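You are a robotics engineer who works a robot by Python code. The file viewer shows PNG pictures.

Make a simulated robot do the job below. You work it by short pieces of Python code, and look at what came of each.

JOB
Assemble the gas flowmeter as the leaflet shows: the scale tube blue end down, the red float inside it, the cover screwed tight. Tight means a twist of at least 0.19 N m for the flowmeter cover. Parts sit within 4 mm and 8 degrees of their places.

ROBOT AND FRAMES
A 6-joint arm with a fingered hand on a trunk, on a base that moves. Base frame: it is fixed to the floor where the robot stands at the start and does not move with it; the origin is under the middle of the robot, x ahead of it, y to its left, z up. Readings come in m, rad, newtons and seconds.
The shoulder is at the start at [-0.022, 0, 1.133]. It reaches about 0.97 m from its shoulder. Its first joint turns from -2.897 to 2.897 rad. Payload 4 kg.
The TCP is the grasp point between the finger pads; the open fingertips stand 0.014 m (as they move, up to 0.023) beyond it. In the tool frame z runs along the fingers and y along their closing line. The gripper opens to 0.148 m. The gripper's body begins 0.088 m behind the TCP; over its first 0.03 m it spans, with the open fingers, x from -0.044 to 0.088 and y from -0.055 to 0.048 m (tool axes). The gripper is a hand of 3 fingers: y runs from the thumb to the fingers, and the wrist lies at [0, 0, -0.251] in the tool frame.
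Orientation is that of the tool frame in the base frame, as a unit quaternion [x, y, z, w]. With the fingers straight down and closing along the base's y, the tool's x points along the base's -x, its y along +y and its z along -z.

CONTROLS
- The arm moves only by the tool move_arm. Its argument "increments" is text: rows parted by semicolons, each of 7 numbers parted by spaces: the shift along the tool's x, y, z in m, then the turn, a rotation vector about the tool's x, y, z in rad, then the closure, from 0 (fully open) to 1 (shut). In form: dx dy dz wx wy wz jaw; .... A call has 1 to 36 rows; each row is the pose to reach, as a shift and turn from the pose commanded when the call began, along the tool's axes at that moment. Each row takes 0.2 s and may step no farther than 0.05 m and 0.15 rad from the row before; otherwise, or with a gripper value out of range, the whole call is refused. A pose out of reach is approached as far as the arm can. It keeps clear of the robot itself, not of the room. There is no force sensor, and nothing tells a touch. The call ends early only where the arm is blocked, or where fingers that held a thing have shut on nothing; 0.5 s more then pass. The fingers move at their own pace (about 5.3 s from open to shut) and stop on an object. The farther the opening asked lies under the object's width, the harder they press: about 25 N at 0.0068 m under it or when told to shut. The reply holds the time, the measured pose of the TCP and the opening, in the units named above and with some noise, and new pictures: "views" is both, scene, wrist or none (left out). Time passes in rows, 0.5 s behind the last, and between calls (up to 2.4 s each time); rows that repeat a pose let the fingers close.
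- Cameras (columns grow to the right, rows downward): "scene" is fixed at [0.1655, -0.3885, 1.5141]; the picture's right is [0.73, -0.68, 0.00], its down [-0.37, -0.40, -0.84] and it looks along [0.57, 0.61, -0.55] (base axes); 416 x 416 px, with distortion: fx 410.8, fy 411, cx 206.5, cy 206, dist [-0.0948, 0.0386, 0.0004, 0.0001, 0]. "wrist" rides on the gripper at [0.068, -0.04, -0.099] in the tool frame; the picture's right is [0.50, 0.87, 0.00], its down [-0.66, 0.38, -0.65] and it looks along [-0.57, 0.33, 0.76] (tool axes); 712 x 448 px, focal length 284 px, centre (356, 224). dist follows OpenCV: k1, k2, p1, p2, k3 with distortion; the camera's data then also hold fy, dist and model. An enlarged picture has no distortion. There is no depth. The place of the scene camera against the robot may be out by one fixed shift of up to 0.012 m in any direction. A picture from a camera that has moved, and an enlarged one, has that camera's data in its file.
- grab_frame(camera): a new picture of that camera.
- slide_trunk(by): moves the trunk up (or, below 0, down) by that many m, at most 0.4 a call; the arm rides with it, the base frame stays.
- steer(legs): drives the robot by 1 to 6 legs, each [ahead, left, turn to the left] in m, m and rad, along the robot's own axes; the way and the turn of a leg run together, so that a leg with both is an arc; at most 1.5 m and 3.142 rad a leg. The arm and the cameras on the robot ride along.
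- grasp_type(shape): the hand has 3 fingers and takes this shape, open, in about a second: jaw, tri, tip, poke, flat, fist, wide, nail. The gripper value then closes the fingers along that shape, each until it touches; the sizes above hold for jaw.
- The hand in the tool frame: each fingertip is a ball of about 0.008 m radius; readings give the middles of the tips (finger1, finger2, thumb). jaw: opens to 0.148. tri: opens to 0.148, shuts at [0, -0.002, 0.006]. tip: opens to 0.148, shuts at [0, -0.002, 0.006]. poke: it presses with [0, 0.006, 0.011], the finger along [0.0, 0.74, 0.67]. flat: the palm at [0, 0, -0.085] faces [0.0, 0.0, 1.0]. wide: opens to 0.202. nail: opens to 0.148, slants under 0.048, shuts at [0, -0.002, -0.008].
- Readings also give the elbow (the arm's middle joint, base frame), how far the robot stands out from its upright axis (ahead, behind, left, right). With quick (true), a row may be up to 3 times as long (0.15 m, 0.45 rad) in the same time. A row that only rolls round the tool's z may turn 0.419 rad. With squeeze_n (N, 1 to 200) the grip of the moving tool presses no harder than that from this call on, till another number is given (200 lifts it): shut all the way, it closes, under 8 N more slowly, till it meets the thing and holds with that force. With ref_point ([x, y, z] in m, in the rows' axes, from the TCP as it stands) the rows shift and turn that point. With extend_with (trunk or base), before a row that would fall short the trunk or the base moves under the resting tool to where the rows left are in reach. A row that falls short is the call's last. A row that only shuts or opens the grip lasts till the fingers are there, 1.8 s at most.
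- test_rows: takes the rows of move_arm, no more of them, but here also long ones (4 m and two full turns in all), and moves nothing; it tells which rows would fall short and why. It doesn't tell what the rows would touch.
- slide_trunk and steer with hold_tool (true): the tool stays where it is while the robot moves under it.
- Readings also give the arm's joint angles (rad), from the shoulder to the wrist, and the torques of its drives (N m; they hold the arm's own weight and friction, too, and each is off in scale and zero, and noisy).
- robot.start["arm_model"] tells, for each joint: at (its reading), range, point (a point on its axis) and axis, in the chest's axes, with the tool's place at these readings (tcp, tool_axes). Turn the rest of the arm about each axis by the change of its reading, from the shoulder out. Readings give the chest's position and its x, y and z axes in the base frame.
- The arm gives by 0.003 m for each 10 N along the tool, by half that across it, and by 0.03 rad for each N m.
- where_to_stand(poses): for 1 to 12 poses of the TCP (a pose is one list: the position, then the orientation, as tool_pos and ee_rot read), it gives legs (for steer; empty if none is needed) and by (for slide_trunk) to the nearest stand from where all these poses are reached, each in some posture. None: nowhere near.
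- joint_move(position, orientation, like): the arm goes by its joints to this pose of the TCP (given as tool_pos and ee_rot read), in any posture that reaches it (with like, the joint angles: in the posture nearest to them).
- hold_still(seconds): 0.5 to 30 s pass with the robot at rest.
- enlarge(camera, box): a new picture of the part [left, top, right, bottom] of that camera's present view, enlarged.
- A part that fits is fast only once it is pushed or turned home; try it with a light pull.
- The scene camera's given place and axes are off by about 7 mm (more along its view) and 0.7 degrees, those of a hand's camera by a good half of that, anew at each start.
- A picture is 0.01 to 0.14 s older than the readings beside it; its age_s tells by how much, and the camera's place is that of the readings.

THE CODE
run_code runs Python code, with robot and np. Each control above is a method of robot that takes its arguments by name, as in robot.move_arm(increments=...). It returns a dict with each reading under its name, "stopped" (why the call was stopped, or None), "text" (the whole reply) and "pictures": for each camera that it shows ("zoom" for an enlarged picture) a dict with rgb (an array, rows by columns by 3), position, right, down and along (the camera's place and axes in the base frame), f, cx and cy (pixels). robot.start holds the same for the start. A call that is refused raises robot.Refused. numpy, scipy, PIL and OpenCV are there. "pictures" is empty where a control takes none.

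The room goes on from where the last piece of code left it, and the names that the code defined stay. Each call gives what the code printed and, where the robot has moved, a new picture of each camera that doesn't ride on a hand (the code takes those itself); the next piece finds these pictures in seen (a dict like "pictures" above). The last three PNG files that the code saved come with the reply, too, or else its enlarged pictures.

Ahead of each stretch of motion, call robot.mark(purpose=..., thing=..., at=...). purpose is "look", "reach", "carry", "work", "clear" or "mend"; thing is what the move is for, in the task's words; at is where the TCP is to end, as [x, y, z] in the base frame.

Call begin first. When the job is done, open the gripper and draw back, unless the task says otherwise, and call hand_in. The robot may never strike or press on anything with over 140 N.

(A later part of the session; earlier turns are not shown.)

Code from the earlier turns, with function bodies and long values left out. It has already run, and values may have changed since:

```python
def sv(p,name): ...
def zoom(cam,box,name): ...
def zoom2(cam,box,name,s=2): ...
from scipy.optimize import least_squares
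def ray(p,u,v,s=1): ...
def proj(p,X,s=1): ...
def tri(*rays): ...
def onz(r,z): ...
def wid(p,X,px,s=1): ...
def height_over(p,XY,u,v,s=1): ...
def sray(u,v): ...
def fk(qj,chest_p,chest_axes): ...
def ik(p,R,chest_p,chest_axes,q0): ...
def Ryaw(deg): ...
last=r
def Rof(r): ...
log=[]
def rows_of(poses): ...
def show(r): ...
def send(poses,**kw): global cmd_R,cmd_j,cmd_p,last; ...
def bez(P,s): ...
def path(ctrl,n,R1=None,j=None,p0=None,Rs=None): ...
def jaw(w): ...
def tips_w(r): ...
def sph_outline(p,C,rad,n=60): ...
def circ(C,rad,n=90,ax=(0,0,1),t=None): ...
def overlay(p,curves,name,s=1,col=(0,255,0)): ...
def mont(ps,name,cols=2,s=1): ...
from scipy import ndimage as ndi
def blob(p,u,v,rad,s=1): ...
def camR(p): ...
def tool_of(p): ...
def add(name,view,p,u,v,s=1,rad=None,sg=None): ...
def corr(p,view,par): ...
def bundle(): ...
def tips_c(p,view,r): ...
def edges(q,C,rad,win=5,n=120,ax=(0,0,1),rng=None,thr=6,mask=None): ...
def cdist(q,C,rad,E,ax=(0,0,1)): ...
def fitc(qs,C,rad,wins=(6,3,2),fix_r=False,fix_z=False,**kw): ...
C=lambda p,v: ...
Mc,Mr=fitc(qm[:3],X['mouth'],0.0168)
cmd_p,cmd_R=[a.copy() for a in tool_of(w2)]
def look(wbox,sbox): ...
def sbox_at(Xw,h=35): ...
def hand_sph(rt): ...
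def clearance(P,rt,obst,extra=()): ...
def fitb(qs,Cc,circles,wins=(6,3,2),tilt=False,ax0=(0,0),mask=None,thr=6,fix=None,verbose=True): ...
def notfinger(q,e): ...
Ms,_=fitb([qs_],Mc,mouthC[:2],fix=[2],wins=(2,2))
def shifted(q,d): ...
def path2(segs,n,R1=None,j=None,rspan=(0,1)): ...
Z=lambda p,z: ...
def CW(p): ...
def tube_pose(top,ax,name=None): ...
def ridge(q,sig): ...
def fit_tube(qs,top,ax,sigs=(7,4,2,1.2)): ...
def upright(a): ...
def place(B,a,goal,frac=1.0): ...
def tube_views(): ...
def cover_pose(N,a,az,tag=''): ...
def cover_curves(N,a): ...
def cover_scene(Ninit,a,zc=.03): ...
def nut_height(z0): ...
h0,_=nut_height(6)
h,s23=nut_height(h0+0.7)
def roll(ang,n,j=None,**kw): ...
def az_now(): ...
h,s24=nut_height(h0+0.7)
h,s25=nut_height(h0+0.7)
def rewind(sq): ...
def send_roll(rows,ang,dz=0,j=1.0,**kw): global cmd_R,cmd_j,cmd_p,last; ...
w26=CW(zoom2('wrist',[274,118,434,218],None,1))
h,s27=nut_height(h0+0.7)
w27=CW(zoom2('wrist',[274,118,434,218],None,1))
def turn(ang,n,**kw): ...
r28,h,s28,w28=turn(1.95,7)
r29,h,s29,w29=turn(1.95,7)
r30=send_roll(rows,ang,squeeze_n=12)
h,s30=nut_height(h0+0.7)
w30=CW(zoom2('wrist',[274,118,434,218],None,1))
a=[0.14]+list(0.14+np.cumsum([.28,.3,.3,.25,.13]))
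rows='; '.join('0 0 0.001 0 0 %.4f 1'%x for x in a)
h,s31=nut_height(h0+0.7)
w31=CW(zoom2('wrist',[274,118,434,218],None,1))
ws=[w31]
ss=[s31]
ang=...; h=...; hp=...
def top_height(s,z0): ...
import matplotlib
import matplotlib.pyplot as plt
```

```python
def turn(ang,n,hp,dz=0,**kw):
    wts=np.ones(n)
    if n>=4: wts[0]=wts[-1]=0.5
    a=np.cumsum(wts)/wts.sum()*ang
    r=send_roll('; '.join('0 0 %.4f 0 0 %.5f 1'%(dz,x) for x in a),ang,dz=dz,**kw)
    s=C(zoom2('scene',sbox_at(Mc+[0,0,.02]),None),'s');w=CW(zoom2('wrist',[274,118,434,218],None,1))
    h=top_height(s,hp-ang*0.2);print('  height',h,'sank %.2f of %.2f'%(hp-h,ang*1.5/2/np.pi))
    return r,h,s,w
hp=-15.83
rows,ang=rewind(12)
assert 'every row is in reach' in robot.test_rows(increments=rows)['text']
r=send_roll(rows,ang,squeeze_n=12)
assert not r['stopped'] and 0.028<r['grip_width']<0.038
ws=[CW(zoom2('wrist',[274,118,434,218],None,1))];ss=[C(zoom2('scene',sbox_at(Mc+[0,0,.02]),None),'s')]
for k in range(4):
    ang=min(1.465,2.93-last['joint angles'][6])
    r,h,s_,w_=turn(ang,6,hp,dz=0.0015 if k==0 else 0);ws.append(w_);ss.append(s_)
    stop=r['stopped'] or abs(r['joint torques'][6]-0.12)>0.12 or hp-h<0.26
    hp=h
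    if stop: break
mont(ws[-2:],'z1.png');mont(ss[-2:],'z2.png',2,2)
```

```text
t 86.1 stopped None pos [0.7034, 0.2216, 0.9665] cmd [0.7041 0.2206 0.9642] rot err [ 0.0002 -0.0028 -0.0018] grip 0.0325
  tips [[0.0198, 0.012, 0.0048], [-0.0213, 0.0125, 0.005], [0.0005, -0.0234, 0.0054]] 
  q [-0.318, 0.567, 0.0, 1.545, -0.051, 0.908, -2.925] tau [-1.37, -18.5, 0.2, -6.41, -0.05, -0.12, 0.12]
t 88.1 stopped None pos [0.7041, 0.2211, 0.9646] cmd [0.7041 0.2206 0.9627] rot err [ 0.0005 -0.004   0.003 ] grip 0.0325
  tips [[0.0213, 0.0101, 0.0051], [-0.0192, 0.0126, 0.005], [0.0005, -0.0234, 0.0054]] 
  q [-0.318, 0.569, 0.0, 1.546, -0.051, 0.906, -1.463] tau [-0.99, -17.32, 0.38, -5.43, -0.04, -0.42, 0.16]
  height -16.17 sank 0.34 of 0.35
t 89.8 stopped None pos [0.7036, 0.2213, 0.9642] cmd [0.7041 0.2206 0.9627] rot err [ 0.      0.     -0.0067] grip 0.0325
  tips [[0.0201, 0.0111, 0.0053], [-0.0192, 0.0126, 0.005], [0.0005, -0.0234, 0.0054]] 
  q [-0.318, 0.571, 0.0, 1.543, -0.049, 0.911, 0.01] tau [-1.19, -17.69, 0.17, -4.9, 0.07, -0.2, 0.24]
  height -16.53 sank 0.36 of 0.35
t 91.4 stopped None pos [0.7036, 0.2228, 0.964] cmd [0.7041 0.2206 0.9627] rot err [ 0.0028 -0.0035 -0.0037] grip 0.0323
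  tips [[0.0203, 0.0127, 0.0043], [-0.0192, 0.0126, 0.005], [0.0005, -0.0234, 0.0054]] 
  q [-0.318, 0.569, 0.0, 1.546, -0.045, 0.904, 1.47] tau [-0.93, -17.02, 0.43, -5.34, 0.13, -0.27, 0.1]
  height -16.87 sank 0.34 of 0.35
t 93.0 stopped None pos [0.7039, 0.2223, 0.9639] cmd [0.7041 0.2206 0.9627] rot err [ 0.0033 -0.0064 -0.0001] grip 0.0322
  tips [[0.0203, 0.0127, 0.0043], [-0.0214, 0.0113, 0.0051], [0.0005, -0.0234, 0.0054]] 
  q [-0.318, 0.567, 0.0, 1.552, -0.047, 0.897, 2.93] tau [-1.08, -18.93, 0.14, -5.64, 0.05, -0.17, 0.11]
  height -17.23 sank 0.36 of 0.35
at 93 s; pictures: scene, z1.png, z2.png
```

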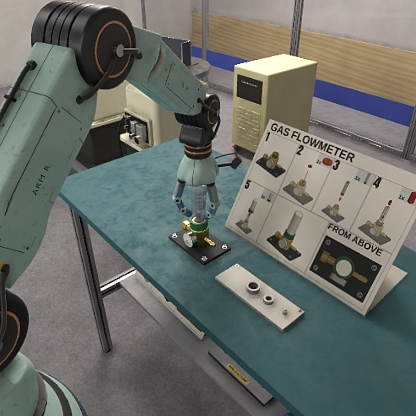

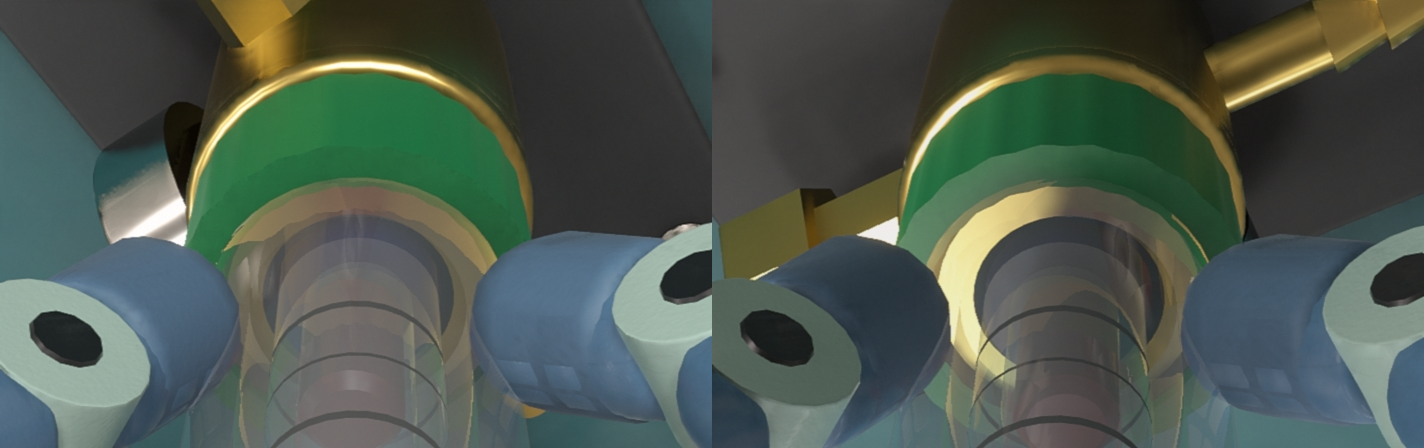

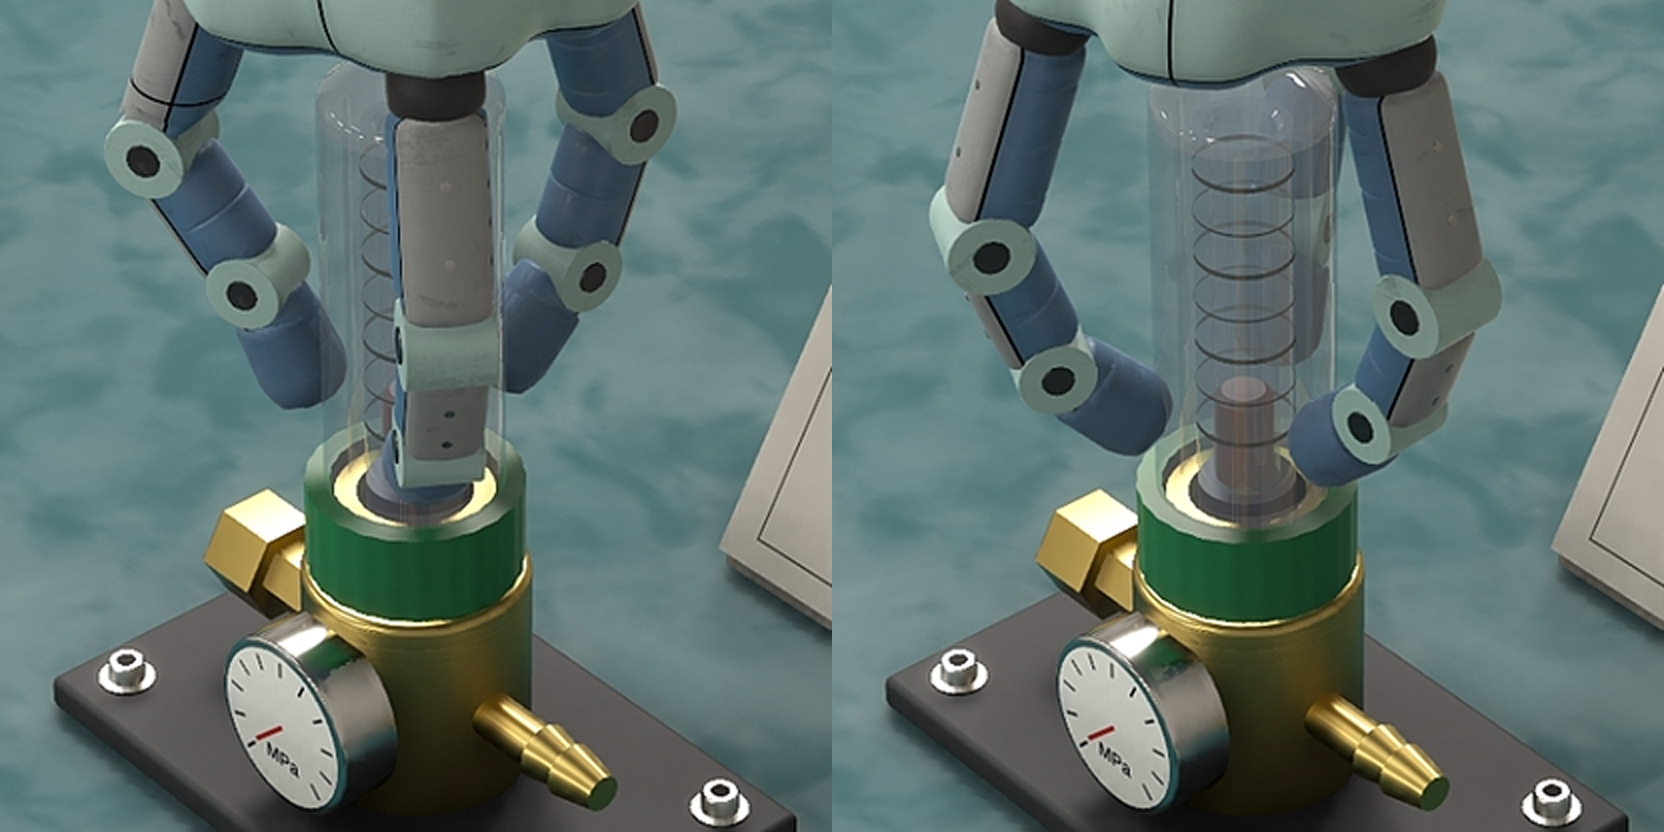

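```python
ang=-4.8;n=13
wts=np.ones(n);wts[0]=wts[-1]=0.5;a=np.cumsum(wts)/wts.sum()*ang;jo=jaw(0.048)
rows='; '.join('0 0 0 0 0 %.5f %.4f'%(x,j) for x,j in [(0,jo)]+[(x,jo) for x in a]+[(a[-1],1.0)])
r=send_roll(rows,ang,squeeze_n=12)
assert not r['stopped'] and 0.028<r['grip_width']<0.038
ws=[CW(zoom2('wrist',[274,118,434,218],None,1))];ss=[C(zoom2('scene',sbox_at(Mc+[0,0,.02]),None),'s')]
for k,(ang,n) in enumerate([(1.65,7),(0.5,3)]):
    r,h,s_,w_=turn(ang,n,hp,dz=0.0005 if k==0 else 0);ws.append(w_);ss.append(s_)
    stop=r['stopped'] or abs(r['joint torques'][6]-0.12)>0.12 or hp-h<ang*0.17
    hp=h
    if stop: break
mont(ws[-2:],'z1.png');mont(ss[-2:],'z2.png',2,2)
```

```text
t 97.9 stopped None pos [0.7051, 0.2219, 0.9632] cmd [0.7041 0.2206 0.9627] rot err [-0.0006 -0.0044 -0.0007] grip 0.0334
  tips [[0.0211, 0.0124, 0.0051], [-0.0212, 0.0118, 0.0046], [0.0005, -0.0234, 0.0054]] 
  q [-0.318, 0.571, 0.0, 1.548, -0.051, 0.901, -1.871] tau [-1.47, -19.09, 0.17, -6.28, -0.08, -0.32, 0.12]
t 100.3 stopped None pos [0.704, 0.2207, 0.964] cmd [0.7041 0.2206 0.9622] rot err [0.     0.     0.0004] grip 0.0331
  tips [[0.0212, 0.0103, 0.0051], [-0.0192, 0.0121, 0.005], [0.0005, -0.0234, 0.0054]] 
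  q [-0.318, 0.572, 0.0, 1.546, -0.051, 0.904, -0.222] tau [-1.17, -20.63, 0.08, -7.15, 0.02, -0.56, 0.19]
  height -17.57 sank 0.34 of 0.39
t 101.4 stopped None pos [0.7039, 0.2207, 0.9639] cmd [0.7041 0.2206 0.9622] rot err [0.     0.     0.0078] grip 0.0326
  tips [[0.0217, 0.0106, 0.0046], [-0.0173, 0.0134, 0.0049], [0.0005, -0.0234, 0.0054]] 
  q [-0.318, 0.572, 0.0, 1.546, -0.049, 0.906, 0.272] tau [-2.05, -20.04, -0.1, -8.3, 0.29, -0.88, 0.49]
  height -17.67 sank 0.10 of 0.12
at 101 s; pictures: scene, z1.png, z2.png
```

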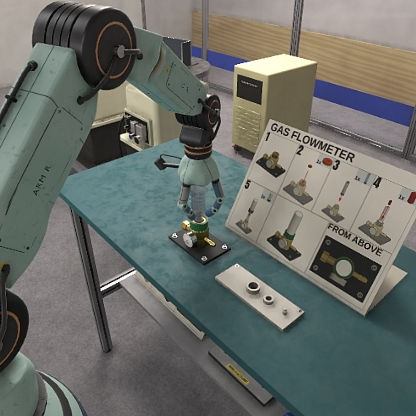

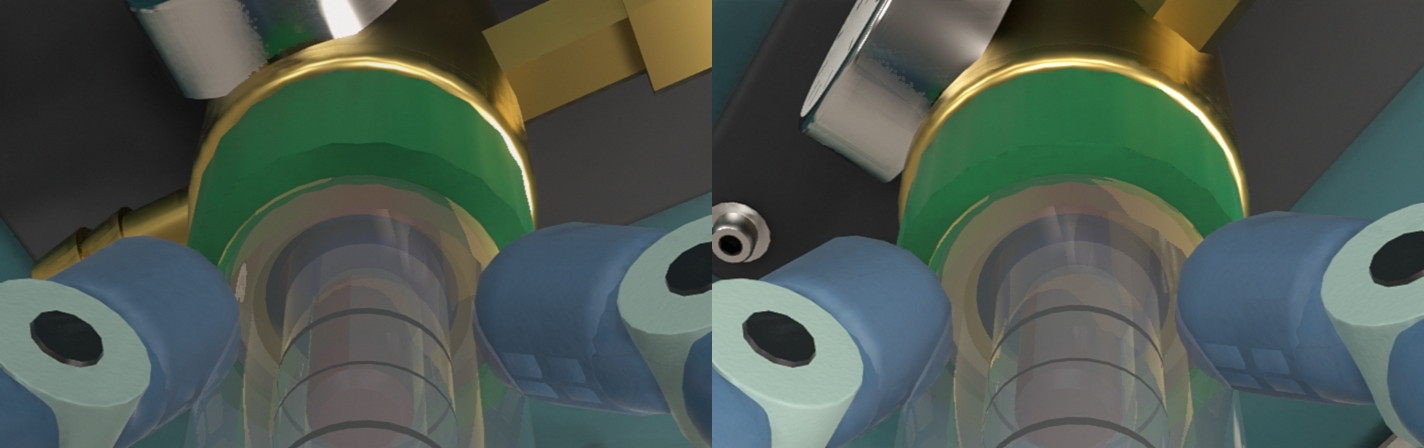

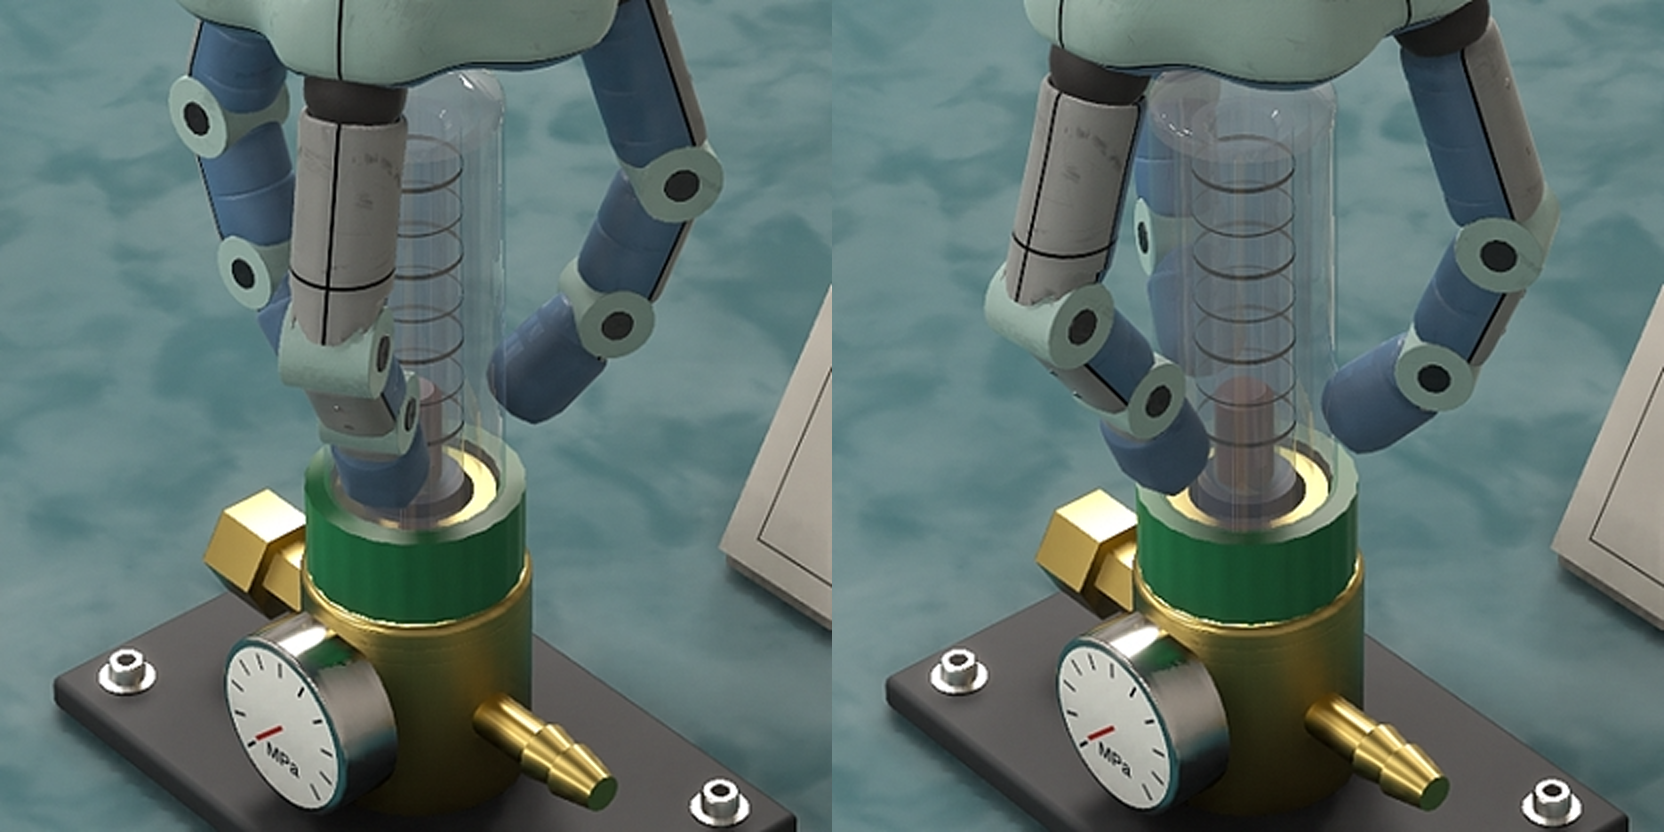

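```python
r,h,s_,w_=turn(0.1,2,hp);ws.append(w_);ss.append(s_);hp=h
mont(ws[-2:],'z1.png');mont(ss[-2:],'z2.png',2,2)
```

```text
t 102.1 stopped None pos [0.7038, 0.2209, 0.9639] cmd [0.7041 0.2206 0.9622] rot err [ 0.0057 -0.0001  0.0144] grip 0.0332
  tips [[0.0217, 0.0106, 0.0046], [-0.0178, 0.0133, 0.0045], [-0.0004, -0.0232, 0.0051]] 
  q [-0.316, 0.571, 0.0, 1.548, -0.045, 0.901, 0.36] tau [-2.37, -20.37, -0.04, -8.86, 0.55, -1.07, 0.64]
  height -17.67 sank 0.00 of 0.02
at 102 s; pictures: scene, z1.png, z2.png
```

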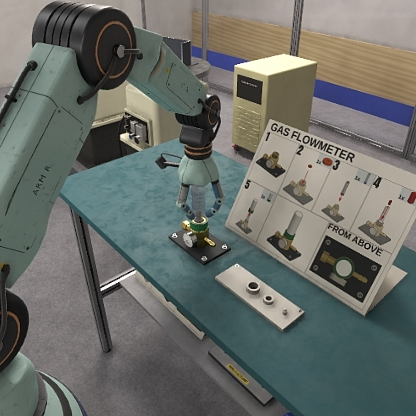

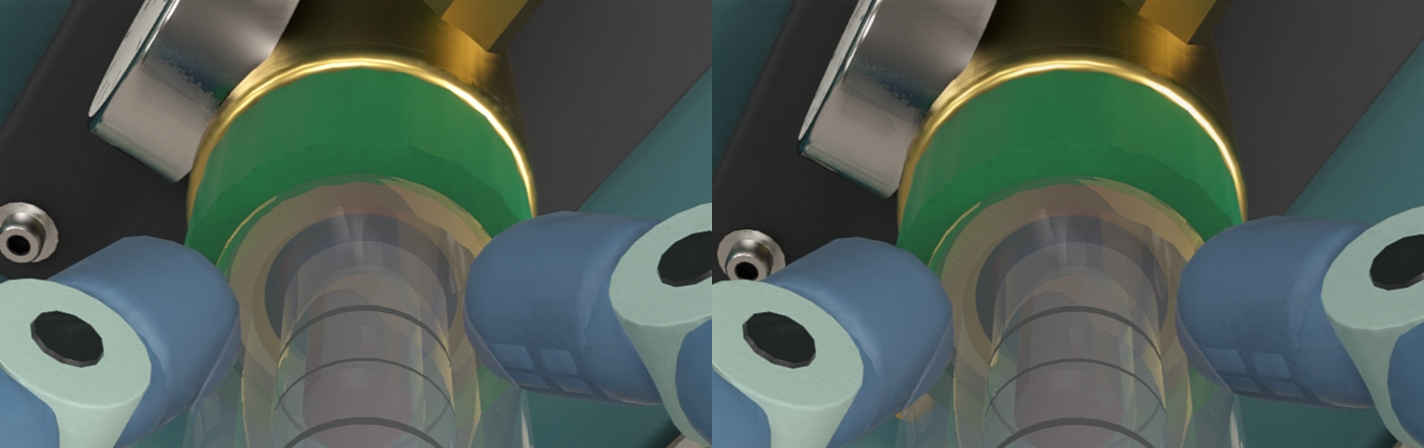

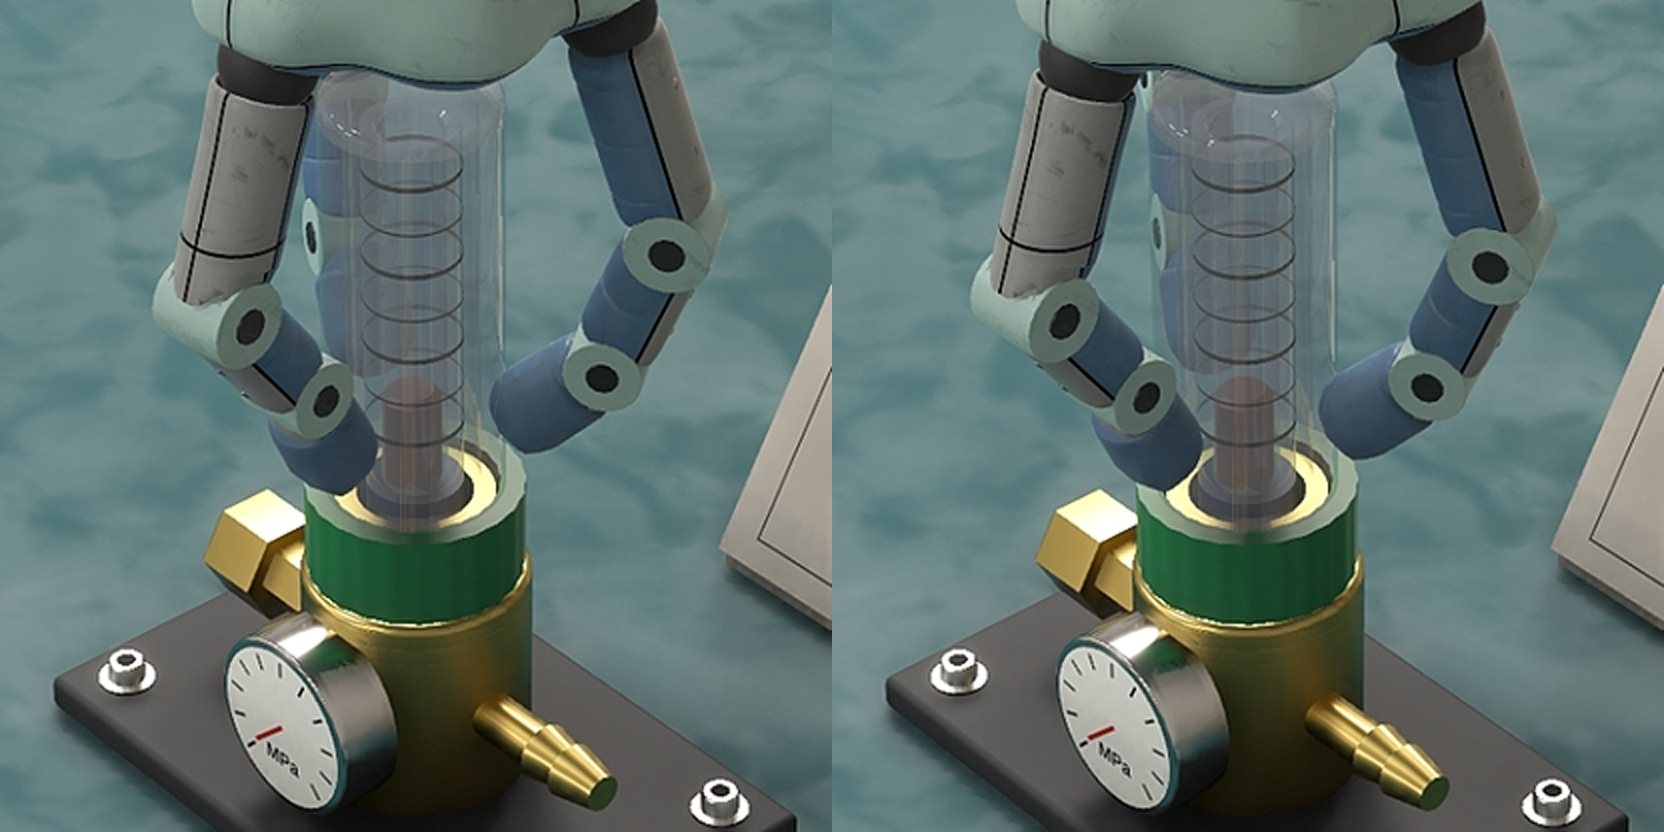

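```python
tgt=np.array([0.62,0.22,1.14])
robot.mark(purpose='clear',thing='cover',at=tgt.tolist())
P=[(cmd_p,cmd_R,jaw(0.054))]+path2([[Z(cmd_p,1.07)],[Z(cmd_p,1.13),tgt]],12,None,jaw(0.11))
print(clearance(P,0.035,{'cover':(Mc,.0186,1.037)}))
rE=send(P)
sE=C(zoom2('scene',sbox_at(Mc+[0,0,.025],38),None),'s')
print('nut',top_height(sE,-17.7))
fit_tube([sE],Ms+[0,0,.087],np.array([0,0,1.]),sigs=(3,2))
overlay(sE,[],'z1.png',3)
zoom2('scene',[150,110,416,376],'z2.png',2);
```

```text
{'cover': np.float64(0.0052)}
t 106.4 stopped None pos [0.6194, 0.2217, 1.1408] cmd [0.62 0.22 1.14] rot err [0.     0.     0.0017] grip 0.1058
  tips [[0.0544, 0.031, 0.0063], [-0.053, 0.0307, 0.0059], [0.0, -0.0633, 0.0053]] 
  q [-0.391, 0.183, 0.0, 1.637, -0.051, 1.203, 0.438] tau [-0.9, -13.53, 0.21, -6.58, -0.06, -0.37, 0.16]
nut -17.66
  tube top [ 705.04  222.4  1019.26] bottom [704.84 222.3  919.26] tilt [0.11 0.06] score 147.3
at 106 s; pictures: scene, z1.png, z2.png
```

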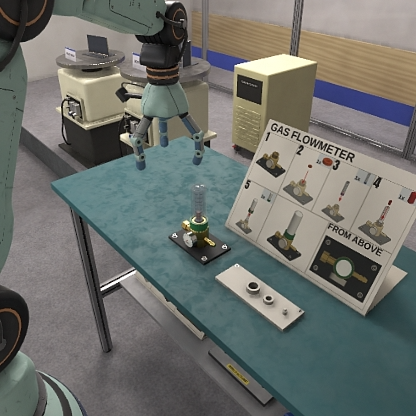

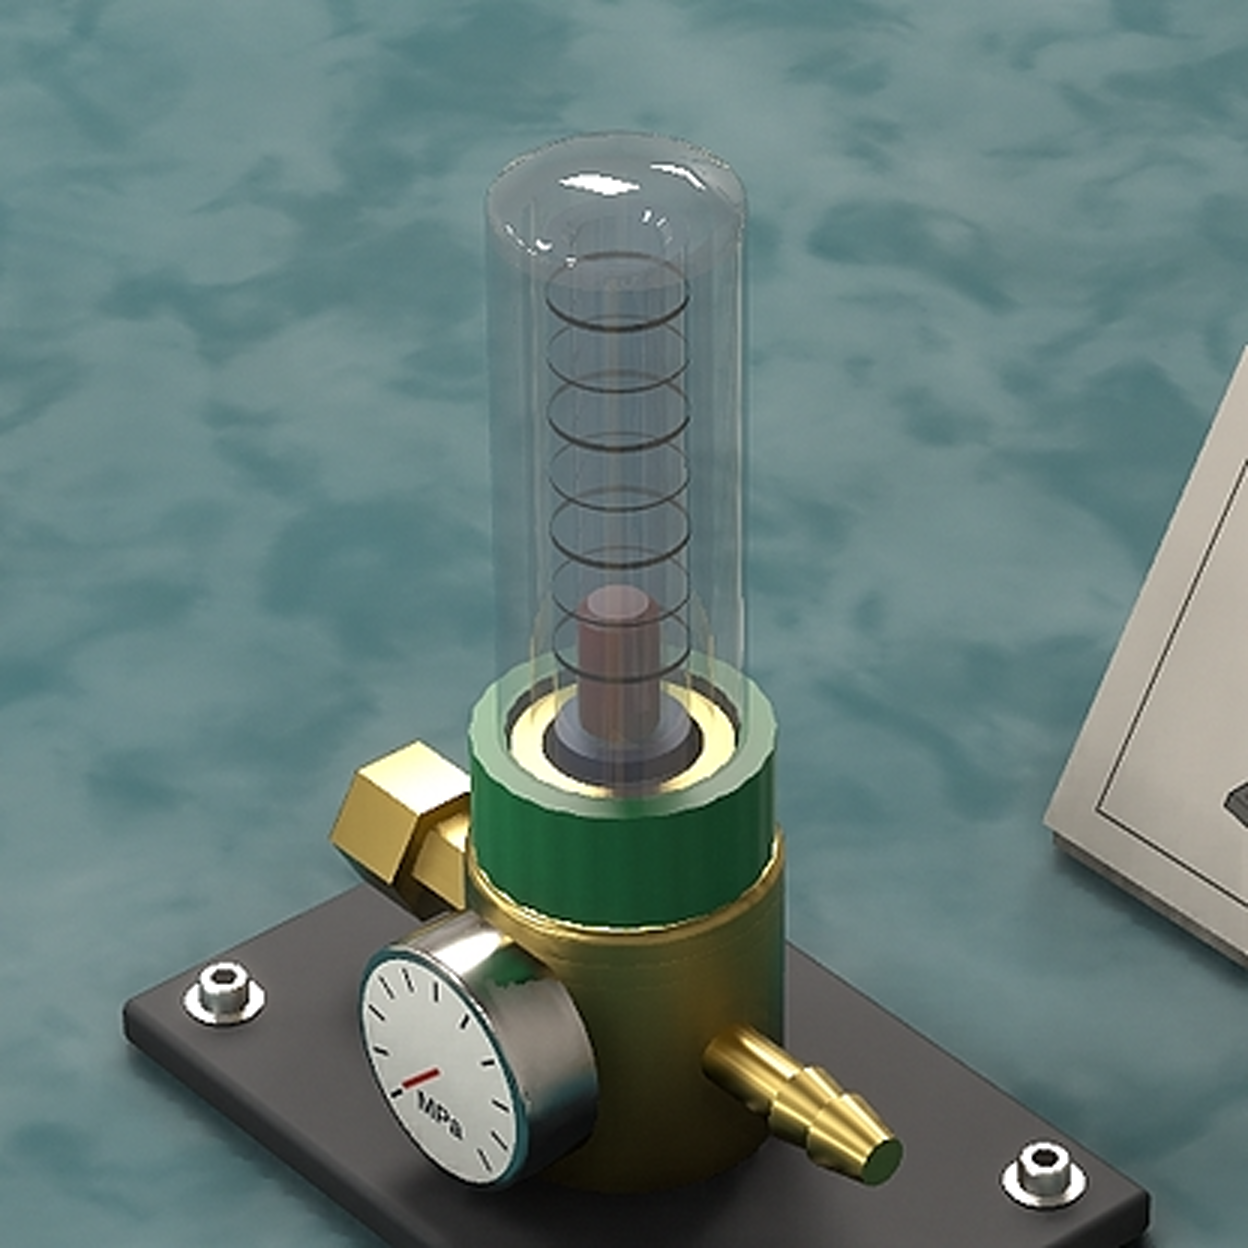

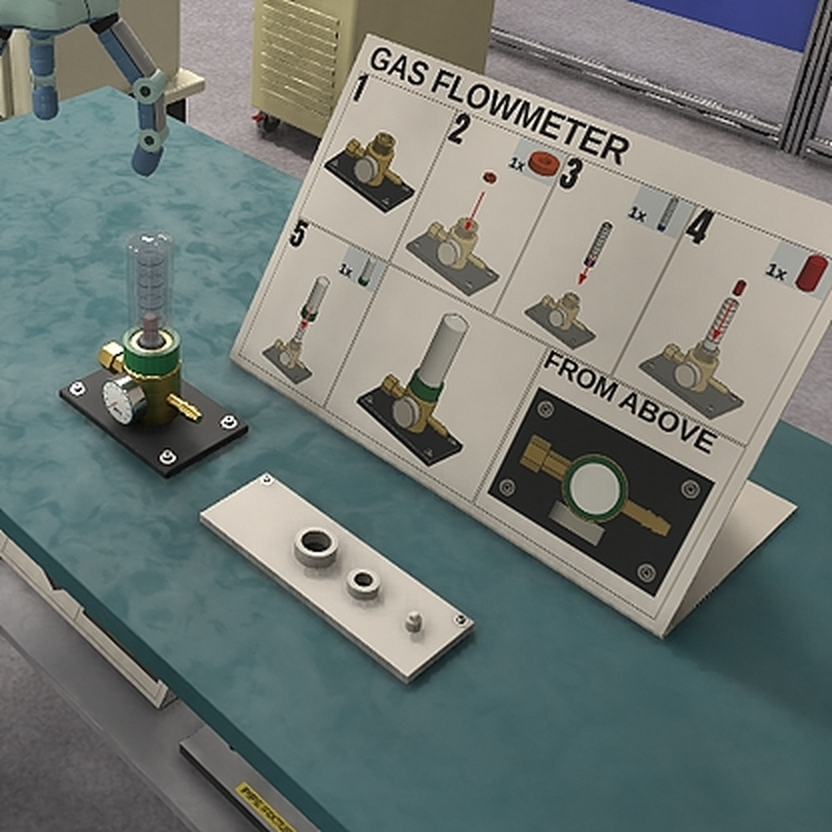

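Request:
hand_in()

```text
Handed in.
```

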